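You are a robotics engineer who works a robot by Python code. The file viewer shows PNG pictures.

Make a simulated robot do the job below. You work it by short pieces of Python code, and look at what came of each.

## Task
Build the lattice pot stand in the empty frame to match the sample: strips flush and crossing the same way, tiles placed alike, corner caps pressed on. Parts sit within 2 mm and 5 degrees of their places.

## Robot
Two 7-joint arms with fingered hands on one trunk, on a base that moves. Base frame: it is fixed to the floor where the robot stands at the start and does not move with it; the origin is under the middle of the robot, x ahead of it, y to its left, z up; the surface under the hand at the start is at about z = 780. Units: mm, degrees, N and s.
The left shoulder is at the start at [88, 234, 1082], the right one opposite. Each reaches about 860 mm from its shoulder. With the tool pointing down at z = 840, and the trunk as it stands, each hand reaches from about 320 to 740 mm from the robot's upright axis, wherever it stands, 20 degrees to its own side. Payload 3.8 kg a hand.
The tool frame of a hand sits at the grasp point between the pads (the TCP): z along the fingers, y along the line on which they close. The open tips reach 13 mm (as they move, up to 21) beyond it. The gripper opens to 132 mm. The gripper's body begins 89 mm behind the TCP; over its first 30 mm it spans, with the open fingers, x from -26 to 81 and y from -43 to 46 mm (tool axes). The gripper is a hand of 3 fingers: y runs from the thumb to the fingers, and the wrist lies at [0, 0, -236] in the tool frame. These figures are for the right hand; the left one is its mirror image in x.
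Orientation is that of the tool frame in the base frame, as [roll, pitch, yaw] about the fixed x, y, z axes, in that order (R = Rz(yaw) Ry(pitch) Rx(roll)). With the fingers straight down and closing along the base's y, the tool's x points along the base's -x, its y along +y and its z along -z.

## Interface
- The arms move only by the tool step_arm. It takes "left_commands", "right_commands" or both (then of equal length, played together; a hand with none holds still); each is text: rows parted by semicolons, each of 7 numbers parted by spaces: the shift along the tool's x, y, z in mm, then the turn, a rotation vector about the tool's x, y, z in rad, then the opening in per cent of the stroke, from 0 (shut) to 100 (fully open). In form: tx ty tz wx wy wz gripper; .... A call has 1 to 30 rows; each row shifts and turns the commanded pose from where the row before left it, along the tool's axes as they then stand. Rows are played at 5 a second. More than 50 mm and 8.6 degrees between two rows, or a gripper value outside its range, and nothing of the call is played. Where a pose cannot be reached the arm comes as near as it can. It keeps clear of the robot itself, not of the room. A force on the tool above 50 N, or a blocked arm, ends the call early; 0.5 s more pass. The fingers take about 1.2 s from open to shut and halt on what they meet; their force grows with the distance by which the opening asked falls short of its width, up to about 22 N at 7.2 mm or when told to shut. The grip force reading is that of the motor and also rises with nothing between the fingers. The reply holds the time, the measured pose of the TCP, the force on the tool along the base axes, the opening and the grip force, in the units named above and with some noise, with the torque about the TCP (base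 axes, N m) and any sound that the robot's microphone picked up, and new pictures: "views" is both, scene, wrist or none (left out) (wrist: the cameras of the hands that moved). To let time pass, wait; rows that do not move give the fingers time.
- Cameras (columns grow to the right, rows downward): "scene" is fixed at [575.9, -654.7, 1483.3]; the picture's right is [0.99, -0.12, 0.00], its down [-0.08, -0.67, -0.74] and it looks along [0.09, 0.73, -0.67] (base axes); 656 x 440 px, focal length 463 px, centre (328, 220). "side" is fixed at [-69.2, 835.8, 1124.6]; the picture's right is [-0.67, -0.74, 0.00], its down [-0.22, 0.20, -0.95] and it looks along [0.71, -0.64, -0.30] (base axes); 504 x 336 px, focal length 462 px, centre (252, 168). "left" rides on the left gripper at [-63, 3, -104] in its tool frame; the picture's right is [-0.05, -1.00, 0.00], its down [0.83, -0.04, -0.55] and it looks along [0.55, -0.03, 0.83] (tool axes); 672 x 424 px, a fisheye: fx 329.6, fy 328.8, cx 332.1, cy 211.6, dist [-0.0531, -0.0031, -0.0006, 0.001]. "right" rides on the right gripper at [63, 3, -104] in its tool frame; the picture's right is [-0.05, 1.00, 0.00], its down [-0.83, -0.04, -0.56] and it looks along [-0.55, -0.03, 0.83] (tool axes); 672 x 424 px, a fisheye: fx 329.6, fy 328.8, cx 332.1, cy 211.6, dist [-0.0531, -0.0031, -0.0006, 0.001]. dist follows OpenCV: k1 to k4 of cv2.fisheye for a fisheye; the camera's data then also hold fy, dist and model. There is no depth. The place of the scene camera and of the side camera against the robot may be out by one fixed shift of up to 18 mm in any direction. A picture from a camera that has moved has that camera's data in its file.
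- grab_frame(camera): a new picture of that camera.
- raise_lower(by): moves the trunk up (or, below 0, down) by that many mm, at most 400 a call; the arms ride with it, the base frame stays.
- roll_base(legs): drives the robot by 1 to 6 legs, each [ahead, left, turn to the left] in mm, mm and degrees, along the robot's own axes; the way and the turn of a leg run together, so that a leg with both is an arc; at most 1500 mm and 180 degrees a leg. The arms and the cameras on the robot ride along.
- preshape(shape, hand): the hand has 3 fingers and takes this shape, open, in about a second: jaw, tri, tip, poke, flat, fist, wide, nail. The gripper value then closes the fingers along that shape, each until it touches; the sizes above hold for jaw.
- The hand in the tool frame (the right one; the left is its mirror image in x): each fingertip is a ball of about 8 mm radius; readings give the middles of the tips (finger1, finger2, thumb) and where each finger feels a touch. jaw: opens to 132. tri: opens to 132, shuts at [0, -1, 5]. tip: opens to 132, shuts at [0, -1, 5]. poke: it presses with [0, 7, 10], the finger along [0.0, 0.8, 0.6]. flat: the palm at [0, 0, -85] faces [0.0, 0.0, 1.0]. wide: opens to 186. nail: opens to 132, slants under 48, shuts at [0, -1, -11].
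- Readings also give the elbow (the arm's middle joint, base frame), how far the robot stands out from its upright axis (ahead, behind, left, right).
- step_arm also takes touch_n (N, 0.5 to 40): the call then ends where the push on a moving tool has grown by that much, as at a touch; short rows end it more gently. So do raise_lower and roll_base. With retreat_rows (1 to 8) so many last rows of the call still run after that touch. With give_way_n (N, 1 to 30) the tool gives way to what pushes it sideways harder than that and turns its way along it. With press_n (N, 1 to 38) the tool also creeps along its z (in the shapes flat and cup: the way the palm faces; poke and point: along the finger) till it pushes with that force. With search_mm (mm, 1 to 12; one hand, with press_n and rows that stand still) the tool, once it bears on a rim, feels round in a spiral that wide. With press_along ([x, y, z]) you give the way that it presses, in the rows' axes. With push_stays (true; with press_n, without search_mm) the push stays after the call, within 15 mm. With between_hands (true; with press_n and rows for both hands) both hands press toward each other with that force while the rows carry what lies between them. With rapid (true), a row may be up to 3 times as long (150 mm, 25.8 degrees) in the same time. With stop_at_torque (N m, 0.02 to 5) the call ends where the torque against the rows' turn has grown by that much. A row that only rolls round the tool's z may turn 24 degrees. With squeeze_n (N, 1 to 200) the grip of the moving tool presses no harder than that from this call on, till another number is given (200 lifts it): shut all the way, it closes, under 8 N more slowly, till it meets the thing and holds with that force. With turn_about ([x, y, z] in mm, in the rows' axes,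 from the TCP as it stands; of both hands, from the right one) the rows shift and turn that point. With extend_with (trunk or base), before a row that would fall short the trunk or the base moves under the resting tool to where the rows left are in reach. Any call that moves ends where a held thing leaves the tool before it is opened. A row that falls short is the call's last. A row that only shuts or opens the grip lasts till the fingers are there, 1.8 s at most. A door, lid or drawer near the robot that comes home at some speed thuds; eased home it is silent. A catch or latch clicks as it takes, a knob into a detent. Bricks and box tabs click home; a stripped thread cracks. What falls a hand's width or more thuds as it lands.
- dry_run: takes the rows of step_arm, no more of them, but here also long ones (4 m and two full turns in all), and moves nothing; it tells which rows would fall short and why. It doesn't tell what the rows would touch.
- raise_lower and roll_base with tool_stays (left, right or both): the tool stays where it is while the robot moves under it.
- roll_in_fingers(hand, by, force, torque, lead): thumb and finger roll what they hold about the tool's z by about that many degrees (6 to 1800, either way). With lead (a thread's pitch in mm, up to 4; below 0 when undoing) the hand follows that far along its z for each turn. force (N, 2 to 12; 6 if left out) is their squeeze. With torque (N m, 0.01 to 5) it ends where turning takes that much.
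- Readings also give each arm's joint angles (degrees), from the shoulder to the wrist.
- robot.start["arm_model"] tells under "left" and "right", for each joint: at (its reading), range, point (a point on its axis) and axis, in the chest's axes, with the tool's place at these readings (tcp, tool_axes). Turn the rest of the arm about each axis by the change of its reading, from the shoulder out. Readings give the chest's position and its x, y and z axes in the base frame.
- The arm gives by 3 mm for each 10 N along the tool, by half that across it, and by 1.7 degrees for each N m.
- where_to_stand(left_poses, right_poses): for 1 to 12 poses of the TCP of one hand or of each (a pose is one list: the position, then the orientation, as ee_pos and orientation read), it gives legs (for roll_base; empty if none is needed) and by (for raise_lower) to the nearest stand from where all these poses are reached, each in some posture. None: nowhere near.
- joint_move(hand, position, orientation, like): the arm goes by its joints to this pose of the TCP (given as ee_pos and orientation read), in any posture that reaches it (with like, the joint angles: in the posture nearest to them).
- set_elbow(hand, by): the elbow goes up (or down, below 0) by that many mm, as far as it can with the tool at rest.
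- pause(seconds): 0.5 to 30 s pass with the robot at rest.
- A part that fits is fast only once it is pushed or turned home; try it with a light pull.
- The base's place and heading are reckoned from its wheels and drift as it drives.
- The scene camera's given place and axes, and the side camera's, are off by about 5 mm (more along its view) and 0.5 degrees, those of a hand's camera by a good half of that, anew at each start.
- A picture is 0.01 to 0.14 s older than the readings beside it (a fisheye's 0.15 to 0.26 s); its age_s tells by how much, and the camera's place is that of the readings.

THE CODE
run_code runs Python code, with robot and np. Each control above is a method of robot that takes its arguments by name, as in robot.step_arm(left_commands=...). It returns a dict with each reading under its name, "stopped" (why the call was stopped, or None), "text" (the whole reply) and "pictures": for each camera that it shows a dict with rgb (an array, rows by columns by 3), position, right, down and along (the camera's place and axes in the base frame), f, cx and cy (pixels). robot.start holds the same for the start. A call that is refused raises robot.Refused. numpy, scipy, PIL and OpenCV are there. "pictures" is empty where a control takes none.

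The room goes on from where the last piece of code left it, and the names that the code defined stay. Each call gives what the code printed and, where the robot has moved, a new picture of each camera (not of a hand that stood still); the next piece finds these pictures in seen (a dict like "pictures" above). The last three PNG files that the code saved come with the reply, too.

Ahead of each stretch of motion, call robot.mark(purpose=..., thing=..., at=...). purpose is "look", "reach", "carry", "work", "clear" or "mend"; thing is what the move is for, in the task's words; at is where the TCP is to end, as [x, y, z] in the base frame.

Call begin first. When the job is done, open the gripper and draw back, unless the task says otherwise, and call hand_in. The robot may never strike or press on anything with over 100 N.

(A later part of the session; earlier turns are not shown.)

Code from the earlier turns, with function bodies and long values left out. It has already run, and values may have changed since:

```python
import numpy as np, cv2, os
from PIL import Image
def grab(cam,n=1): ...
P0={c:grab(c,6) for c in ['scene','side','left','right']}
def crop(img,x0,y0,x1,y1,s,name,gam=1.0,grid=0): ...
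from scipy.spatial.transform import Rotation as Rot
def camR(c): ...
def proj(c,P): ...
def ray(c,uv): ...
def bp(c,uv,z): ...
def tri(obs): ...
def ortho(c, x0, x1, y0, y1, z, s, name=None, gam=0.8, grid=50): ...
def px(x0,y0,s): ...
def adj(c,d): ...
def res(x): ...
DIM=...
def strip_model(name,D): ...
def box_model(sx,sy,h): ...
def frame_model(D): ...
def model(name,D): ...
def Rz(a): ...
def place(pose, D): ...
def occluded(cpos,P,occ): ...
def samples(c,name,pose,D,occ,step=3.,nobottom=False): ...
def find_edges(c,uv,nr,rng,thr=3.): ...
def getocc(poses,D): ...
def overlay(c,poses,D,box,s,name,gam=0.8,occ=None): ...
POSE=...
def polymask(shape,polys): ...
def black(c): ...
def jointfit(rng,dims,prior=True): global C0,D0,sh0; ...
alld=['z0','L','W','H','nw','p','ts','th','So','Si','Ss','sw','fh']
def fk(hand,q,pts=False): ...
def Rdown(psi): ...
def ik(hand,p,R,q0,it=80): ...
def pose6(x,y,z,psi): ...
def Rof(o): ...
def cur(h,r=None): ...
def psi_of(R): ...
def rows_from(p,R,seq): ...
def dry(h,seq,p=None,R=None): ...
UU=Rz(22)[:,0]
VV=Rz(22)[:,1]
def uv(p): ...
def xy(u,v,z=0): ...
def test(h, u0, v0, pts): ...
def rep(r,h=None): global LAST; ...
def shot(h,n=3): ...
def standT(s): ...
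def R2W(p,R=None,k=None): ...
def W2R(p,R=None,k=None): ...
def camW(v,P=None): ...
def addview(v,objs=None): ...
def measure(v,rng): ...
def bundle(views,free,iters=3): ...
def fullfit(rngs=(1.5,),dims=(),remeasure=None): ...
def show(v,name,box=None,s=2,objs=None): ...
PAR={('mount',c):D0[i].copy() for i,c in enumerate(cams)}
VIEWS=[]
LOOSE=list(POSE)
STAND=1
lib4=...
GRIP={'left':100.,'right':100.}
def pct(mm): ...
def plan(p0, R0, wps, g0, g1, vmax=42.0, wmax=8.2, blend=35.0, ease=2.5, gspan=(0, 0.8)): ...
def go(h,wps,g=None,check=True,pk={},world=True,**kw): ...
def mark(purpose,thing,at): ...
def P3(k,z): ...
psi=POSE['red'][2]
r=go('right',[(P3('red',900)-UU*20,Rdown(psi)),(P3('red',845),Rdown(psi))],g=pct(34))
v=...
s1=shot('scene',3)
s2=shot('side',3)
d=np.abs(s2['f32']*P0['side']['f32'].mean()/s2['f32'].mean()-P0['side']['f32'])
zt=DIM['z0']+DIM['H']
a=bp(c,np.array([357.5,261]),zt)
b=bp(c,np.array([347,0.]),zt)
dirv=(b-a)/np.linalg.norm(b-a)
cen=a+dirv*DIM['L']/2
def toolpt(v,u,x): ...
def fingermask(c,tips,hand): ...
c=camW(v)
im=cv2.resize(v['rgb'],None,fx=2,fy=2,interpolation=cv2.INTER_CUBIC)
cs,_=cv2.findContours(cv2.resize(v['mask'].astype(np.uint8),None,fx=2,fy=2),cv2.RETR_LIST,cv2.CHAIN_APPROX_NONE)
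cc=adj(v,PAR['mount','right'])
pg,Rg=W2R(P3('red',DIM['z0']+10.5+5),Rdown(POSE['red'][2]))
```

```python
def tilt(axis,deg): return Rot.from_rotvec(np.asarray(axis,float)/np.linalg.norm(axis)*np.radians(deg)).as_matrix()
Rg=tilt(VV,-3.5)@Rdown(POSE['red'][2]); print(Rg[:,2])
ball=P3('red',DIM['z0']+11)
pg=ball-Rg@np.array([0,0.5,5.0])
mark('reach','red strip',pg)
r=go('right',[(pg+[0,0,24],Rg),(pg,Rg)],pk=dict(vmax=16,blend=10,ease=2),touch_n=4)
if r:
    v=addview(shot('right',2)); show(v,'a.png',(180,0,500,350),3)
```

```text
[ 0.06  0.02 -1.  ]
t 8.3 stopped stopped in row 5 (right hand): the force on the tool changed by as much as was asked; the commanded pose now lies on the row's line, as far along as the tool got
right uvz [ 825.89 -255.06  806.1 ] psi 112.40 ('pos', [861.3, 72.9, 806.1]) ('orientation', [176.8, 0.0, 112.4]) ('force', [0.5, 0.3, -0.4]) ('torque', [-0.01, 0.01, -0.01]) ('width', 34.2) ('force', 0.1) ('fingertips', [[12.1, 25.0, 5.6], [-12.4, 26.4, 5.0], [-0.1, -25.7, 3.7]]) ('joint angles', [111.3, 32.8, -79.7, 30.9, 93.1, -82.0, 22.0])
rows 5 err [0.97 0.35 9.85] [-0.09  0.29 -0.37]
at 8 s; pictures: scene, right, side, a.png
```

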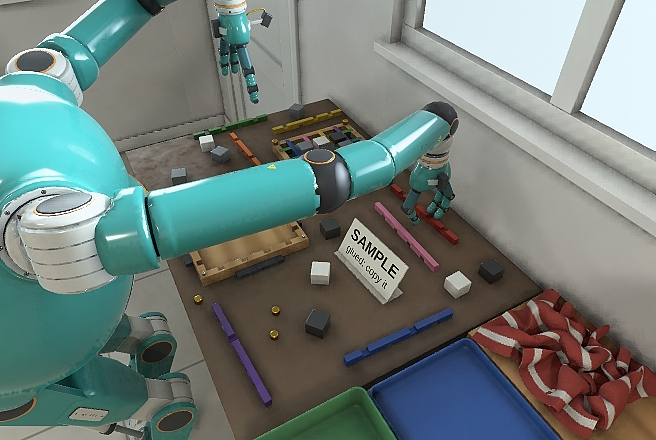

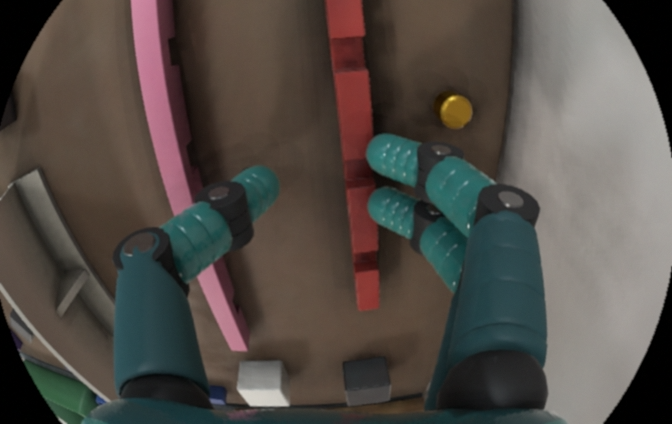

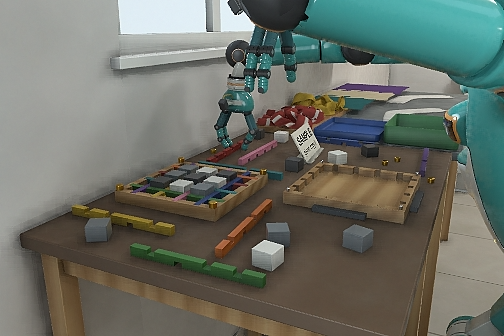

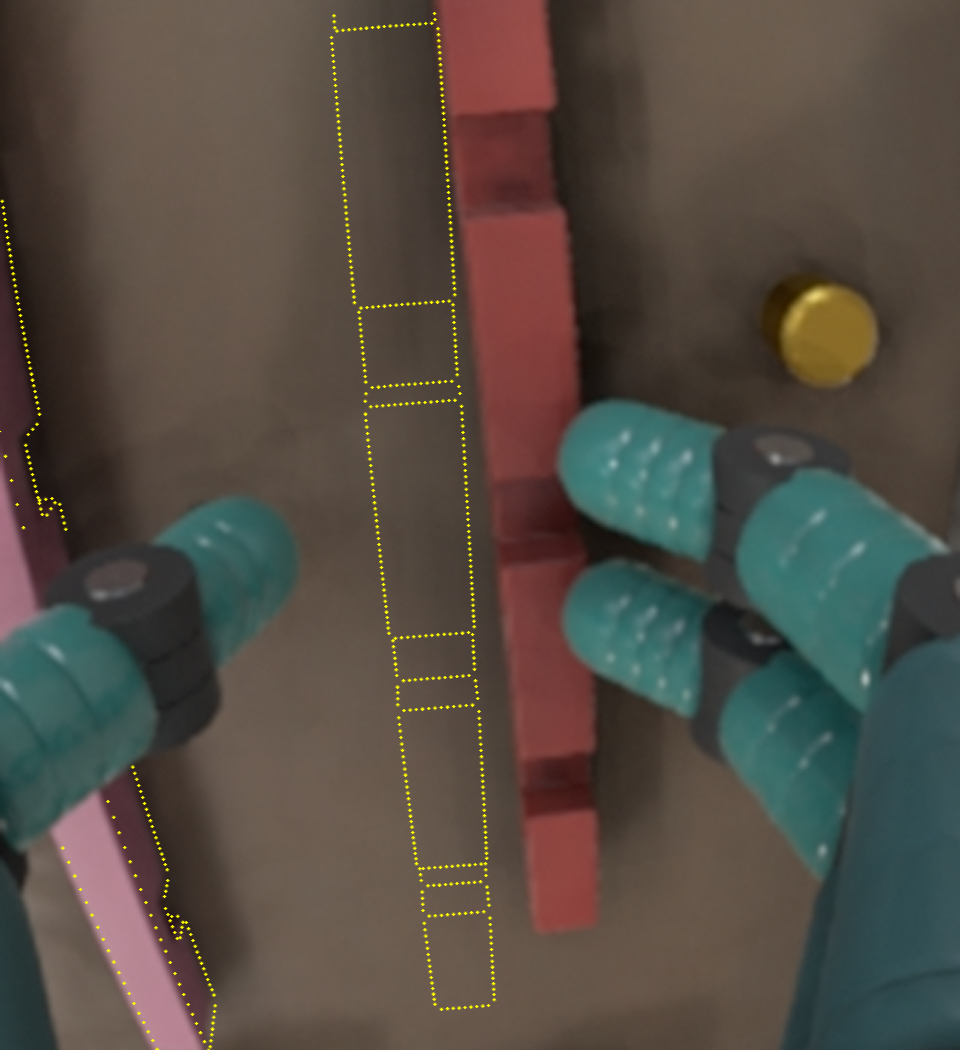

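```python
print(r['text'])
def fitobj(k,views,rngs=(4,2.5,1.5)):
    for rng in rngs:
        for w in views: measure(w,rng)
        e=bundle(views,[('pose',k)])
    print(k,POSE[k],uv(POSE[k]),e)
v2=shot('right',2); print('diff',np.abs(v2['f32']-v['f32']).mean(),np.abs(v2['f32']-v['f32'])[0:310,320:385].mean())
c=camW(v); zt=DIM['z0']+DIM['H']
a=bp(c,np.array([368,309.5]),zt); b=bp(c,np.array([344.5,0.]),zt)
dirv=(b-a)/np.linalg.norm(b-a); cen=a+dirv*DIM['L']/2
POSE['red']=np.array([cen[0],cen[1],np.degrees(np.arctan2(dirv[1],dirv[0]))])
w=VIEWS[-2]; w['objs']=[k for k in w['objs'] if k!='red']; w['M']=[m for m in w['M'] if m[0]!='red']
fitobj('red',[v]); show(v,'a.png',(180,0,500,350),3)
print('cap4',uv(bp(c,np.array([456,111.5]),DIM['z0']+11)))
s2=shot('side',3); crop(s2['f32'],170,60,330,190,7,'b.png',0.8,10)
s1=shot('scene',3); crop(s1['f32'],340,90,520,290,5,'c.png',0.8,10)
print(robot.grab_frame(camera='side').get('t'))
```

```text
t: 8.3
left_ee_pos: [485.2, 297.5, 1027.6]
left_orientation: [179.9, 0.0, -157.6]
left_wrist_force: [-0.1, -0.6, 1.3]
left_wrist_torque: [0.0, 0.01, -0.03]
left_grip_width: 131.9
left_grasp_force: 0.1
left_shape: jaw
left_fingertips: [[-12.4, 74.2, 5.0], [11.5, 74.6, 4.8], [-0.9, -74.7, 4.3]]
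left_joint angles: [115.6, 70.0, -53.6, 109.7, -70.3, 109.4, -18.5]
left_elbow: [282.9, 489.1, 1155.9]
right_ee_pos: [861.3, 72.9, 806.1]
right_orientation: [176.8, 0.0, 112.4]
right_wrist_force: [0.5, 0.3, -0.4]
right_wrist_torque: [-0.01, 0.01, -0.01]
right_grip_width: 34.2
right_grasp_force: 0.1
right_shape: jaw
right_fingertips: [[12.1, 25.0, 5.6], [-12.4, 26.4, 5.0], [-0.1, -25.7, 3.7]]
right_touch: [-, [-12.4, 20.9, 11.3], -]
right_joint angles: [111.3, 32.8, -79.7, 30.9, 93.1, -82.0, 22.0]
right_elbow: [616.0, -115.8, 1064.5]
right joints allow a turn about the tool's z of: [150.0, -190.0]
trunk travel left (down, up): [-375.0, 107.0]
robot x, y, heading: [139.5, -35.4, 22.4]
stands out: [771.0, 280.0, 504.0, 321.0]
chest position: [176.9, -22.4, 1074.3]
chest axes: [[0.8262, 0.3382, -0.4505], [-0.3788, 0.9255, 0.0], [0.4169, 0.1707, 0.8928]]
stopped in row 5 (right hand): the force on the tool changed by as much as was asked; the commanded pose now lies on the row's line, as far along as the tool got
diff 0.655234 0.6358395
red [865.43  97.24 115.45] [ 838.84 -234.04] [0.58]
cap4 [ 881.11 -233.74]
None
at 8 s; pictures: a.png, b.png, c.png
```

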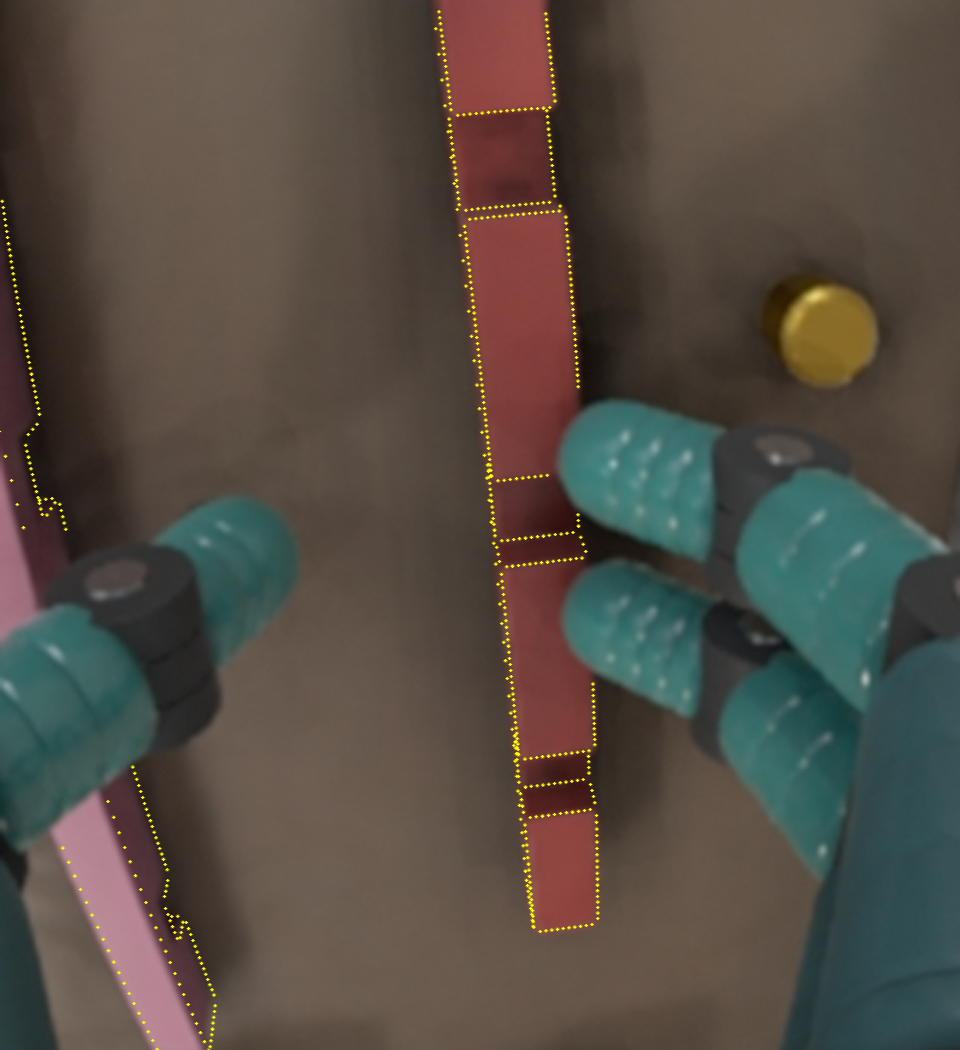

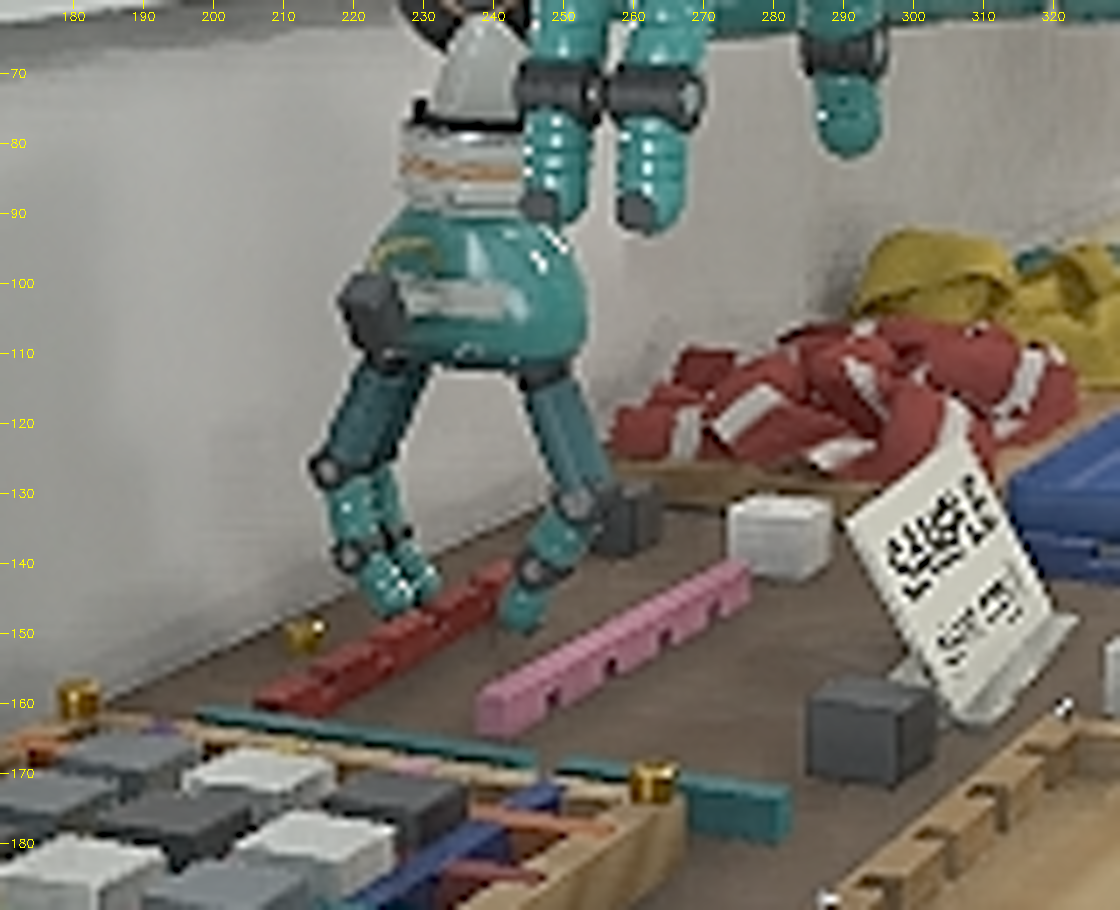

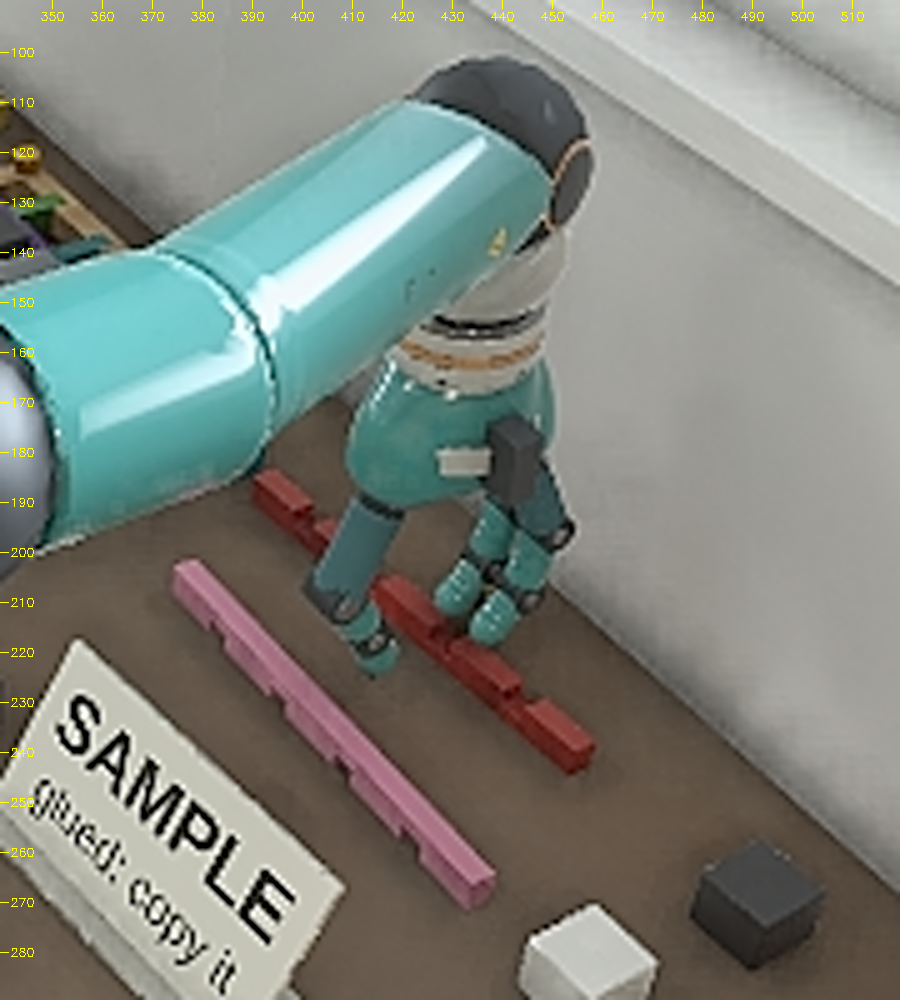

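```python
def newstand():
    global STAND
    PAR['stand',STAND+1]=PAR['stand',STAND].copy(); STAND+=1
Rg=tilt(VV,-3.0)@Rdown(POSE['red'][2])
pg=P3('red',DIM['z0']+11)-Rg@np.array([0,0.5,5.0])
mark('mend','red strip',pg)
p,R=R2W(*cur('right'))
r=go('right',[(p+[0,0,8],R),(pg-UU*22+[0,0,22],Rg)],g=pct(28),pk=dict(vmax=14,blend=6,ease=1.5))
r=robot.roll_base(legs=[[22,0,0]]); rep(r,'right'); print(r['robot x, y, heading']); newstand()
v=addview(shot('right',2)); vl=addview(shot('left',2),[k for k in LOOSE if k!='red'])
for rng in(4,2.5,1.5):
    measure(v,rng);measure(vl,rng); e=bundle([v,vl],[('stand',STAND),('pose','red')])
print(e,PAR['stand',STAND],POSE['red'],uv(POSE['red']))
show(v,'a.png');
```

```text
t 9.2 stopped None
right uvz [ 814.85 -231.94  817.7 ] psi 115.80 ('pos', [842.4, 90.2, 817.7]) ('orientation', [176.7, 0.1, 115.8]) ('force', [0.0, 0.4, 0.0]) ('torque', [0.0, 0.01, 0.01]) ('width', 26.6) ('force', 0.1) ('fingertips', [[11.9, 21.2, 4.7], [-11.6, 22.3, 5.6], [0.7, -20.8, 4.3]]) ('joint angles', [112.1, 34.3, -79.2, 38.3, 92.3, -83.0, 24.8])
rows 3 err [-1.94 -1.34 -0.55] [ 0.21 -0.24  0.07]
t 10.6 stopped None
right uvz [ 837.28 -232.48  817.8 ] psi 115.70 ('pos', [863.4, 98.1, 817.8]) ('orientation', [176.7, 0.1, 115.7]) ('force', [0.2, 0.3, 1.3]) ('torque', [0.0, 0.03, 0.01]) ('width', 27.8) ('force', 0.0) ('fingertips', [[12.5, 21.8, 5.0], [-11.6, 22.3, 5.6], [0.2, -23.3, 4.2]]) ('joint angles', [112.1, 34.4, -79.2, 38.4, 92.3, -83.0, 24.8])
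[157.1, -32.3, 22.3]
[0.36, 0.49] [ 1.63 -0.43 -0.38] [866.44  97.4  115.13] [ 839.84 -234.27]
at 11 s; pictures: scene, right, left, side, a.png
```

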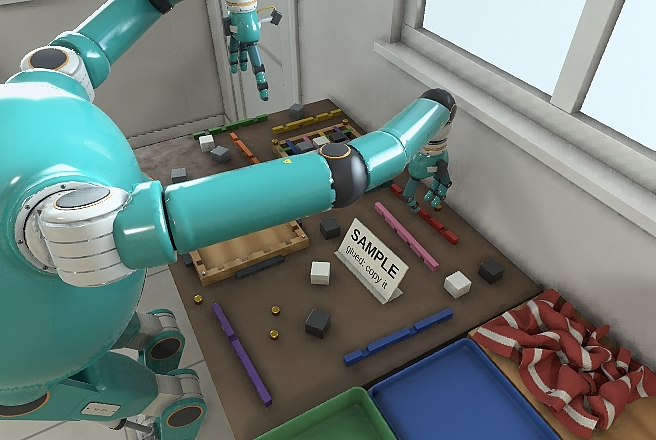

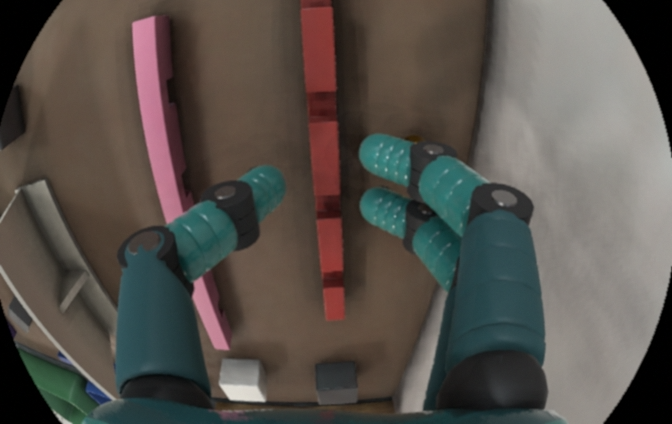

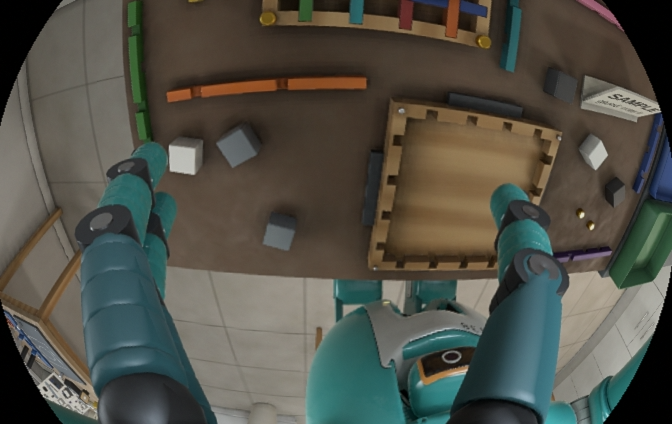

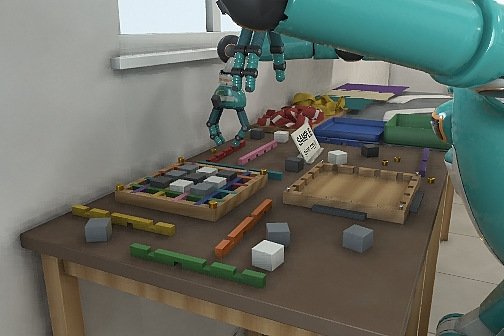

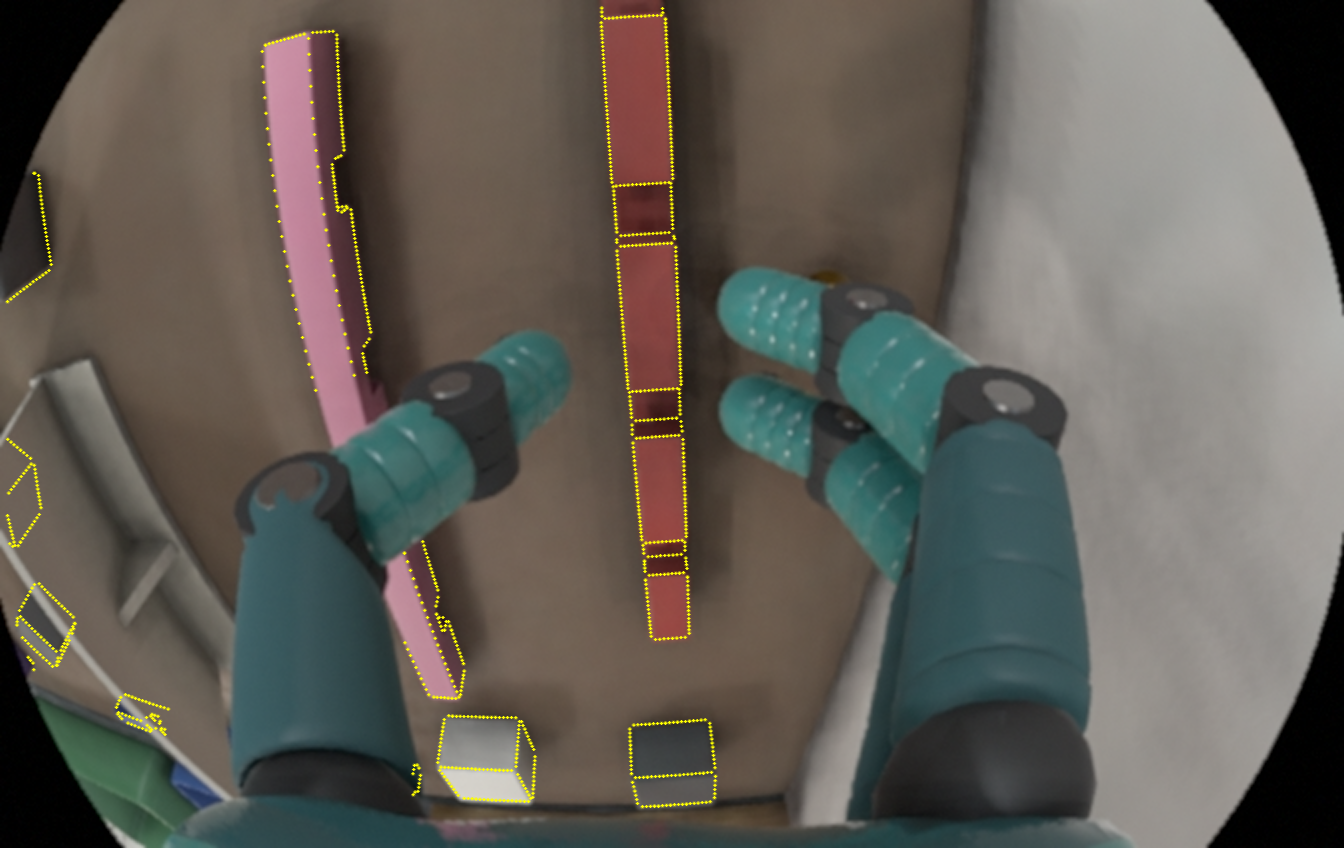

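```python
Rg=tilt(VV,-3.0)@Rdown(POSE['red'][2])
pg=P3('red',DIM['z0']+11)-Rg@np.array([0,0.5,5.0])
mark('reach','red strip',pg)
r=go('right',[(pg,Rg)],pk=dict(vmax=8,ease=1.5),touch_n=4)
def still(h,g,n=1,**kw):
    r=robot.step_arm(**{h+'_commands':'; '.join(['0 0 0 0 0 0 %.2f'%g]*n)},**kw); GRIP[h]=g; rep(r,h); print(r.get(h+'_touch'),r.get('sound')); return r
if r and not r['stopped']:
    r=still('right',0,2,squeeze_n=14); print(r['text'])
    v=shot('right',2); v['objs']=LOOSE; show(v,'a.png',(180,0,500,380),3)
```

```text
t 12.0 stopped None
right uvz [ 839.18 -230.98  797.3 ] psi 115.80 ('pos', [864.6, 100.2, 797.3]) ('orientation', [176.7, 0.1, 115.8]) ('force', [0.0, -0.8, 0.4]) ('torque', [0.0, 0.01, 0.03]) ('width', 27.8) ('force', 0.1) ('fingertips', [[12.5, 21.8, 5.0], [-11.6, 22.3, 5.6], [0.2, -23.3, 4.2]]) ('joint angles', [110.4, 32.4, -79.0, 35.6, 91.6, -81.3, 23.5])
rows 4 err [ 0.54 -0.04  1.05] [ 0.19 -0.25  0.29]
t 13.6 stopped None
right uvz [ 839.29 -231.24  797.1 ] psi 115.70 ('pos', [864.8, 100.0, 797.1]) ('orientation', [176.7, 0.1, 115.7]) ('force', [-0.4, 0.3, -1.3]) ('torque', [0.01, 0.05, -0.01]) ('width', 8.5) ('force', 14.2) ('fingertips', [[11.2, 12.2, 4.9], [-12.4, 11.5, 5.2], [-0.6, -11.6, 4.0]]) ('joint angles', [110.4, 32.5, -79.0, 35.7, 91.6, -81.3, 23.6])
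[[11.7, 6.3, 5.2], [-10.8, 6.6, 4.7], [-0.3, -6.1, 4.2]] None
t: 13.6
left_ee_pos: [505.4, 304.5, 1025.5]
left_orientation: [179.9, 0.0, -157.6]
left_wrist_force: [-0.3, -0.1, -0.2]
left_mean force: [0.1, 0.16, 0.06]
left_wrist_torque: [0.01, 0.04, -0.02]
left_grip_width: 131.9
left_grasp_force: 0.0
left_shape: jaw
left_fingertips: [[-12.4, 74.2, 5.0], [11.5, 74.6, 4.8], [-0.9, -74.7, 4.3]]
left_joint angles: [115.6, 70.0, -53.6, 109.7, -70.3, 109.3, -18.5]
left_elbow: [306.1, 499.7, 1156.3]
right_ee_pos: [864.8, 100.0, 797.1]
right_orientation: [176.7, 0.1, 115.7]
right_wrist_force: [-0.4, 0.3, -1.3]
right_mean force: [0.06, 0.2, 0.02]
right_wrist_torque: [0.01, 0.05, -0.01]
right_grip_width: 8.5
right_grasp_force: 14.2
right_shape: jaw
right_fingertips: [[11.2, 12.2, 4.9], [-12.4, 11.5, 5.2], [-0.6, -11.6, 4.0]]
right_touch: [[11.7, 6.3, 5.2], [-10.8, 6.6, 4.7], [-0.3, -6.1, 4.2]]
right_joint angles: [110.4, 32.5, -79.0, 35.7, 91.6, -81.3, 23.6]
right_elbow: [636.1, -110.5, 1064.1]
right joints allow a turn about the tool's z of: [150.0, -190.0]
trunk travel left (down, up): [-375.0, 107.0]
robot x, y, heading: [157.3, -32.2, 22.3]
stands out: [754.0, 280.0, 504.0, 322.0]
chest position: [198.5, -13.4, 1073.8]
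chest axes: [[0.8261, 0.3383, -0.4507], [-0.3789, 0.9254, 0.0], [0.417, 0.1708, 0.8927]]
at 14 s; pictures: scene, right, side, a.png
```

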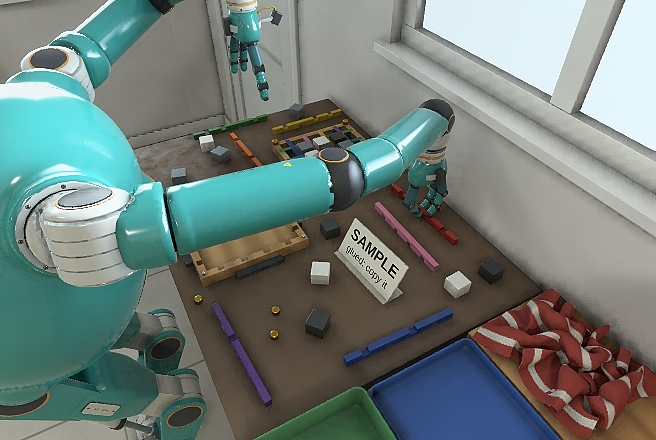

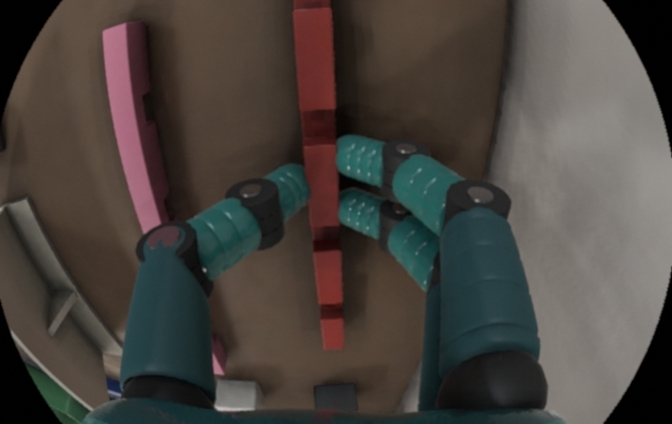

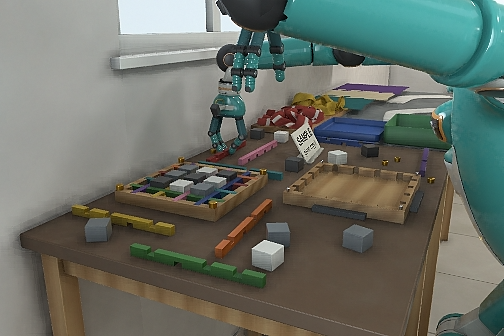

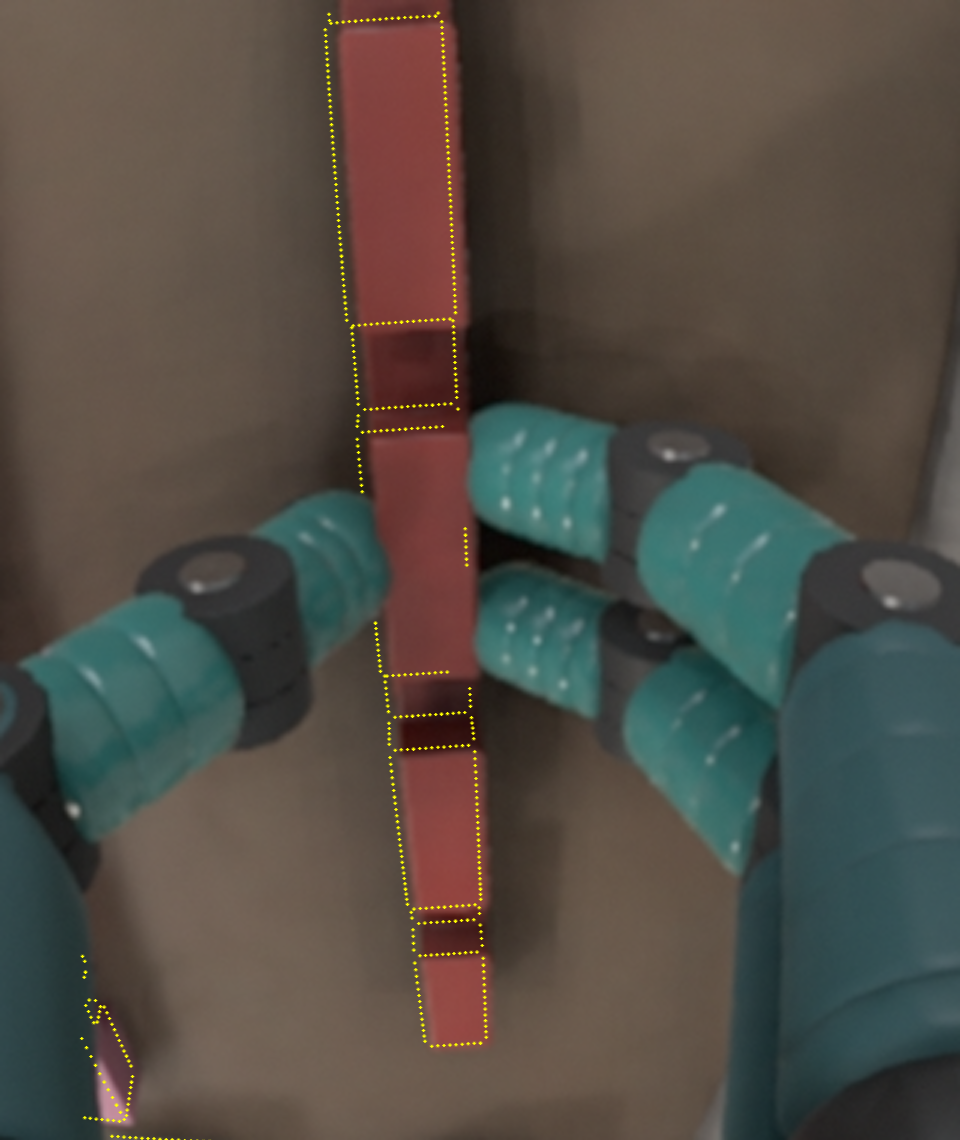

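```python
lib5=r'''
def fit6(c,name,R,t,rngs=(6,3,1.5,1.2),prior=(3,3,3,3,3,3),extra=(),others=(),step=3.,skip=None,verbose=True):
    # 6-dof pose of one rigid model; x: shift in own axes, turn about own axes (deg)
    E,B=(model(name,DIM) if isinstance(name,str) else name); x=np.zeros(6); prior=np.array(prior,float)
    def RT(x): return R@Rot.from_rotvec(np.radians(x[3:])).as_matrix(),t+R@x[:3]
    for rng in rngs:
        Rc,tc=RT(x); idx,fr,u,nr=samples2(c,E,Rc,tc,[(Rc,tc,B)]+list(others),step)
        if skip is not None:
            k=~skip(E[idx,:3]+(E[idx,3:]-E[idx,:3])*fr[:,None]); idx,fr,u,nr=idx[k],fr[k],u[k],nr[k]
        m,ok,b=find_edges(c,u,nr,rng); X=(E[idx,:3]+(E[idx,3:]-E[idx,:3])*fr[:,None])[ok]; m=m[ok]; n=nr[ok]
        def f(x):
            Rc,tc=RT(x); return ((proj(c,X@Rc.T+tc)-m)*n).sum(1)/0.5
        for it in range(5):
            r=f(x); J=np.array([(f(x+1e-3*e)-r)/1e-3 for e in np.eye(6)]).T; w=1/(1+(r/max(1,rng/1.5))**2)/6
            H=J.T@(J*w[:,None])+np.diag(1/prior**2); x=x-np.linalg.solve(H,J.T@(w*r)+x/prior**2)
    if verbose: print('fit',name if isinstance(name,str) else '',len(r),'res %.2f'%(np.median(np.abs(r))*.5),'d',x,'sd',np.sqrt(np.diag(np.linalg.inv(H))))
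    return RT(x)
def samples2(c,E,R,t,occ,step=3.):
    a=proj(c,E[:,:3]@R.T+t); b=proj(c,E[:,3:]@R.T+t); ln=np.linalg.norm(a-b,axis=1); idx=[];fr=[]
    for i,l in enumerate(ln):
        if l<4 or not np.isfinite(l): continue
        n=int(min(120,max(1,(l-4)//step+1))); m=min(0.5,2.5/l)
        idx+=[i]*n; fr+=list(np.linspace(m,1-m,n) if n>1 else [0.5])
    idx=np.array(idx,int);fr=np.array(fr)
    P=(E[idx,:3]+(E[idx,3:]-E[idx,:3])*fr[:,None])@R.T+t
    dv=(E[idx,3:]-E[idx,:3])@R.T; dv/=np.linalg.norm(dv,axis=1,keepdims=True)
    u=proj(c,P); tg=proj(c,P+0.2*dv)-u; tg/=np.linalg.norm(tg,axis=1,keepdims=True); h,w=c['rgb'].shape[:2]
    ok=(u[:,0]>3)&(u[:,0]<w-4)&(u[:,1]>3)&(u[:,1]<h-4)&((P-c['position'])@c['along']>1)
    if 'mask' in c:
        k=np.clip(np.round(u).astype(int),0,[w-1,h-1]); ok&=~c['mask'][k[:,1],k[:,0]]
    ok[ok]&=~occluded(c['position'],P[ok],occ)
    idx,fr,u,tg=idx[ok],fr[ok],u[ok],tg[ok]; nr=np.c_[-tg[:,1],tg[:,0]]
    # drop samples that lie closer than 2.5 px to a parallel edge
    if len(u):
        d=u[:,None]-u[None]; dn=np.abs((d*nr[:,None]).sum(2)); dt=np.abs((d*tg[:,None]).sum(2)); par=np.abs(tg@tg.T)>0.9
        k=~((dn<2.5)&(dt<step*0.6)&par&(idx[:,None]!=idx[None])).any(1); idx,fr,u,nr=idx[k],fr[k],u[k],nr[k]
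    return idx,fr,u,nr
def draw(c,items,box,s,name,gam=0.8):
    x0,y0,x1,y1=box
    im=cv2.resize(c['f32'].astype(np.float32)[y0:y1,x0:x1],None,fx=s,fy=s,interpolation=cv2.INTER_CUBIC)
    im=np.ascontiguousarray(np.clip(255*(np.clip(im,0,255)/255)**gam,0,255).astype(np.uint8))
    ms=[(model(n,DIM) if isinstance(n,str) else n) for n,R,t in items]; occ=[(R,t,m[1]) for (n,R,t),m in zip(items,ms)]
    for i,((n,R,t),m) in enumerate(zip(items,ms)):
        for u in samples2(c,m[0],R,t,occ,3.)[2]: cv2.circle(im,(int(round(((u[0]-x0+0.5)*s-0.5)*4)),int(round(((u[1]-y0+0.5)*s-0.5)*4))),3,[(255,255,0),(0,255,255)][min(i,1)],-1,cv2.LINE_AA,2)
    if name: Image.fromarray(im).save(name)
    return im
HELD={}
def toolW(v): return R2W(v['tp'],v['tR'],v['stand'])
def inhand(v,name,R,t,**kw):
    c=camW(v); Rs,ts=fit6(c,name,R,t,**kw); p,Rt=toolW(v)
    HELD[v['cam']]=(name,Rt.T@Rs,Rt.T@(ts-p)); print('in hand t',Rt.T@(ts-p),'x axis',Rt.T@Rs[:,0],'z axis',Rt.T@Rs[:,2],'world rpy',Rot.from_matrix(Rs).as_euler('xyz',degrees=True))
    return Rs,ts
def heldW(v):
    n,Ri,ti=HELD[v['cam']]; p,Rt=toolW(v); return Rt@Ri,p+Rt@ti
def toolfor(h,Rs,ts):
    n,Ri,ti=HELD[h]; Rt=Rs@Ri.T; return ts-Rt@ti,Rt
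SLOT=dict(red=(0,-.5,0),teal=(0,.5,0),green=(0,1.5,0),orange=(0,-1.5,0),blue=(-1.5,0,90),pink=(-.5,0,90),yellow=(.5,0,90),purple=(1.5,0,90))
def slot(name,Rf=None,tf=None):
    if Rf is None: Rf,tf=place(POSE['frame'],DIM)
    a,b,y=SLOT[name]; return Rf@Rz(y),tf+Rf@np.array([a*DIM['p'],b*DIM['p'],DIM['fh']-DIM['H']])
'''
exec(lib5)
np.set_printoptions(precision=3,suppress=True,linewidth=200)
Rs,ts=inhand(v,'red',*place(POSE['red'],DIM))
draw(camW(v),[('red',Rs,ts)],(260,0,400,360),4,'a.png')
Rt_,tt_=slot('red'); Rt_=Rt_@Rz(180); SLOT['red']=(0,-.5,180)
ph,Rh=toolfor('right',Rt_,tt_+[0,0,DIM['H']+12]); print(ph,psi_of(Rh),Rh[:,2])
p,R=R2W(*cur('right'))
wps=[(p+[0,0,45]-UU*5,R),(xy(770,-215,905),R),(xy(600,-150,905),Rz(70)@R),(ph+[0,0,45],Rh),(ph,Rh)]
seq=plan(*cur('right'),[W2R(*w) for w in wps],0,0); print(len(seq)); print(dry('right',seq))
print(np.array([np.r_[uv(s[0]),s[0][2],psi_of(s[1])] for s in seq]).round())
```

```text
fit red 257 res 0.18 d [-0.861 -1.137  0.345  0.528  0.014 -0.088] sd [0.126 0.188 0.244 0.77  0.184 0.048]
in hand t [-0.318  0.384 16.518] x axis [ 1.     0.005 -0.001] z axis [-0.002  0.067 -0.998] world rpy [  0.528   0.014 115.042]
[464.76   67.314 831.919] 202.33349054038106 [-0.024  0.062 -0.998]
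18
every row is in reach
right fingertips at the last pose, as now bent (base frame): [[447.0, 76.0, 830.0], [469.0, 85.0, 829.0], [467.0, 59.0, 829.0]]
[[ 837. -231.  813.  116.]
 [ 827. -229.  843.  116.]
 [ 802. -222.  873.  116.]
 [ 772. -212.  898.  117.]
 [ 747. -204.  905.  125.]
 [ 728. -196.  905.  133.]
 [ 709. -189.  905.  141.]
 [ 690. -182.  905.  148.]
 [ 671. -175.  905.  156.]
 [ 652. -168.  905.  164.]
 [ 633. -161.  905.  172.]
 [ 614. -153.  905.  180.]
 [ 582. -144.  902.  187.]
 [ 544. -134.  894.  192.]
 [ 506. -124.  887.  197.]
 [ 469. -114.  875.  201.]
 [ 455. -111.  848.  203.]
 [ 455. -111.  832.  203.]]
at 14 s; pictures: scene, side, a.png
```

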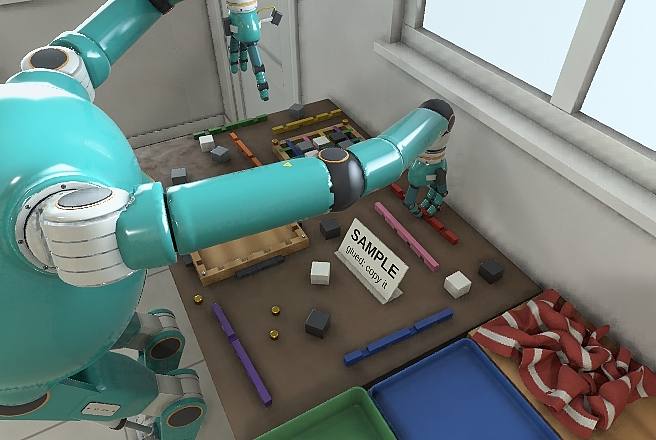

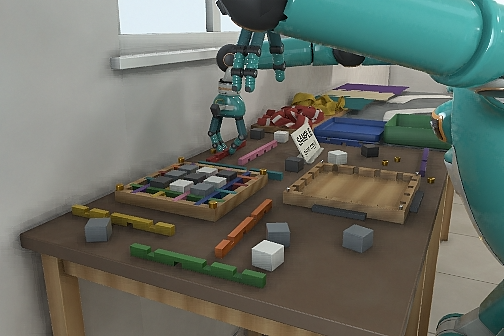

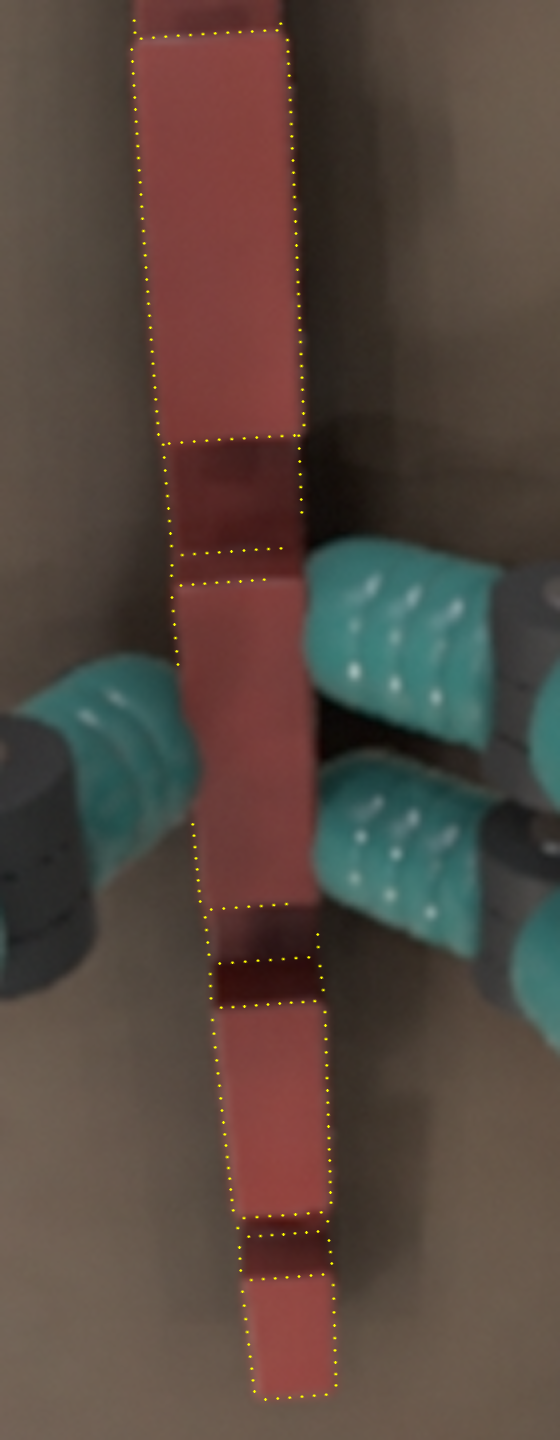

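```python
def go(h,wps,g=None,check=True,pk={},world=True,hold=0,**kw):
    p,R=cur(h); g=GRIP[h] if g is None else g
    if world: wps=[W2R(np.asarray(a,float),b) for a,b in wps]
    seq=plan(p,R,wps,GRIP[h],g,**pk); seq+=[seq[-1]]*hold; assert len(seq)<=30,len(seq)
    rows=rows_from(p,R,seq)
    if check:
        d=robot.dry_run(**{h+'_commands':rows})['text']
        if not d.startswith('every row'): print('NOT RUN:',d); return None
    r=robot.step_arm(**{h+'_commands':rows},**kw); GRIP[h]=g; rep(r,h)
    a,b=cur(h); print('rows',len(seq),'err',a-wps[-1][0],np.degrees(Rot.from_matrix(b@wps[-1][1].T).as_rotvec()),'touch',r.get(h+'_touch'),[ (k,r[k]) for k in r if 'sound' in k or 'heard' in k or 'mean' in k and h in k])
    return r
PLACED=[]
def align(h,n=3,box=(0,0,672,424),s=2,fname='a.png',rngs=(5,3,1.5,1.2)):
    v=shot(h,n); c=camW(v); name=HELD[h][0]
    Rs,ts=heldW(v); Rf,tf=place(POSE['frame'],DIM)
    oth=[(*place(POSE[k],DIM),model(k,DIM)[1]) for k in PLACED]
    Rs,ts=inhand(v,name,Rs,ts,rngs=rngs)
    Rf,tf=fit6(c,'frame',Rf,tf,rngs=rngs,prior=(3,3,1.5,.3,.3,1),others=[(Rs,ts,model(name,DIM)[1])]+oth)
    Rg,tg=slot(name,Rf,tf); d=Rg.T@(ts-tg); e=Rot.from_matrix(Rg.T@Rs).as_euler('xyz',degrees=True)
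    print('strip vs slot: along,lat,up',d,'roll,pitch,yaw',e,'ends lat',d[1]+np.array([-1,1])*104*np.radians(e[2]))
    draw(c,[(name,Rs,ts),('frame',Rf,tf)],box,s,fname)
    v['fit']=(Rs,ts,Rf,tf); return v
mark('carry','red strip',ph-[0,0,DIM['H']+12])
r=go('right',wps,hold=1)
LOOSE.remove('red')
if r: v=align('right')
```

```text
t 17.7 stopped None
right uvz [ 455.418 -107.964  833.3  ] psi 202.60 ('pos', [462.7, 70.5, 833.3]) ('orientation', [176.2, -0.4, -157.4]) ('force', [0.0, -0.5, 0.3]) ('torque', [-0.02, -0.01, 0.0]) ('width', 8.5) ('force', 13.9) ('fingertips', [[11.2, 12.2, 4.9], [-12.4, 11.5, 5.2], [-0.6, -11.6, 4.0]]) ('joint angles', [110.8, 46.2, -76.2, 132.8, 88.1, -83.2, 20.8])
rows 19 err [-0.579  2.691  1.381] [-0.214  0.44  -0.113] touch [[12.7, 5.7, 4.8], [-10.6, 5.8, 5.1], [0.3, -6.1, 4.2]] []
fit red 211 res 0.20 d [ 1.272  2.105 -0.373 -0.968  0.1   -0.083] sd [0.139 0.209 0.272 0.867 0.199 0.057]
in hand t [ 0.965 -1.735 16.747] x axis [1.    0.006 0.001] z axis [ 0.     0.05  -0.999] world rpy [  -0.937   -0.389 -158.141]
fit frame 418 res 0.14 d [ 0.812  0.407 -1.37   0.062 -0.065 -0.144] sd [0.101 0.105 0.073 0.105 0.064 0.053]
strip vs slot: along,lat,up [ 1.634 -0.226 29.551] roll,pitch,yaw [-0.875 -0.454 -0.054] ends lat [-0.128 -0.323]
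at 18 s; pictures: scene, right, side, a.png
```

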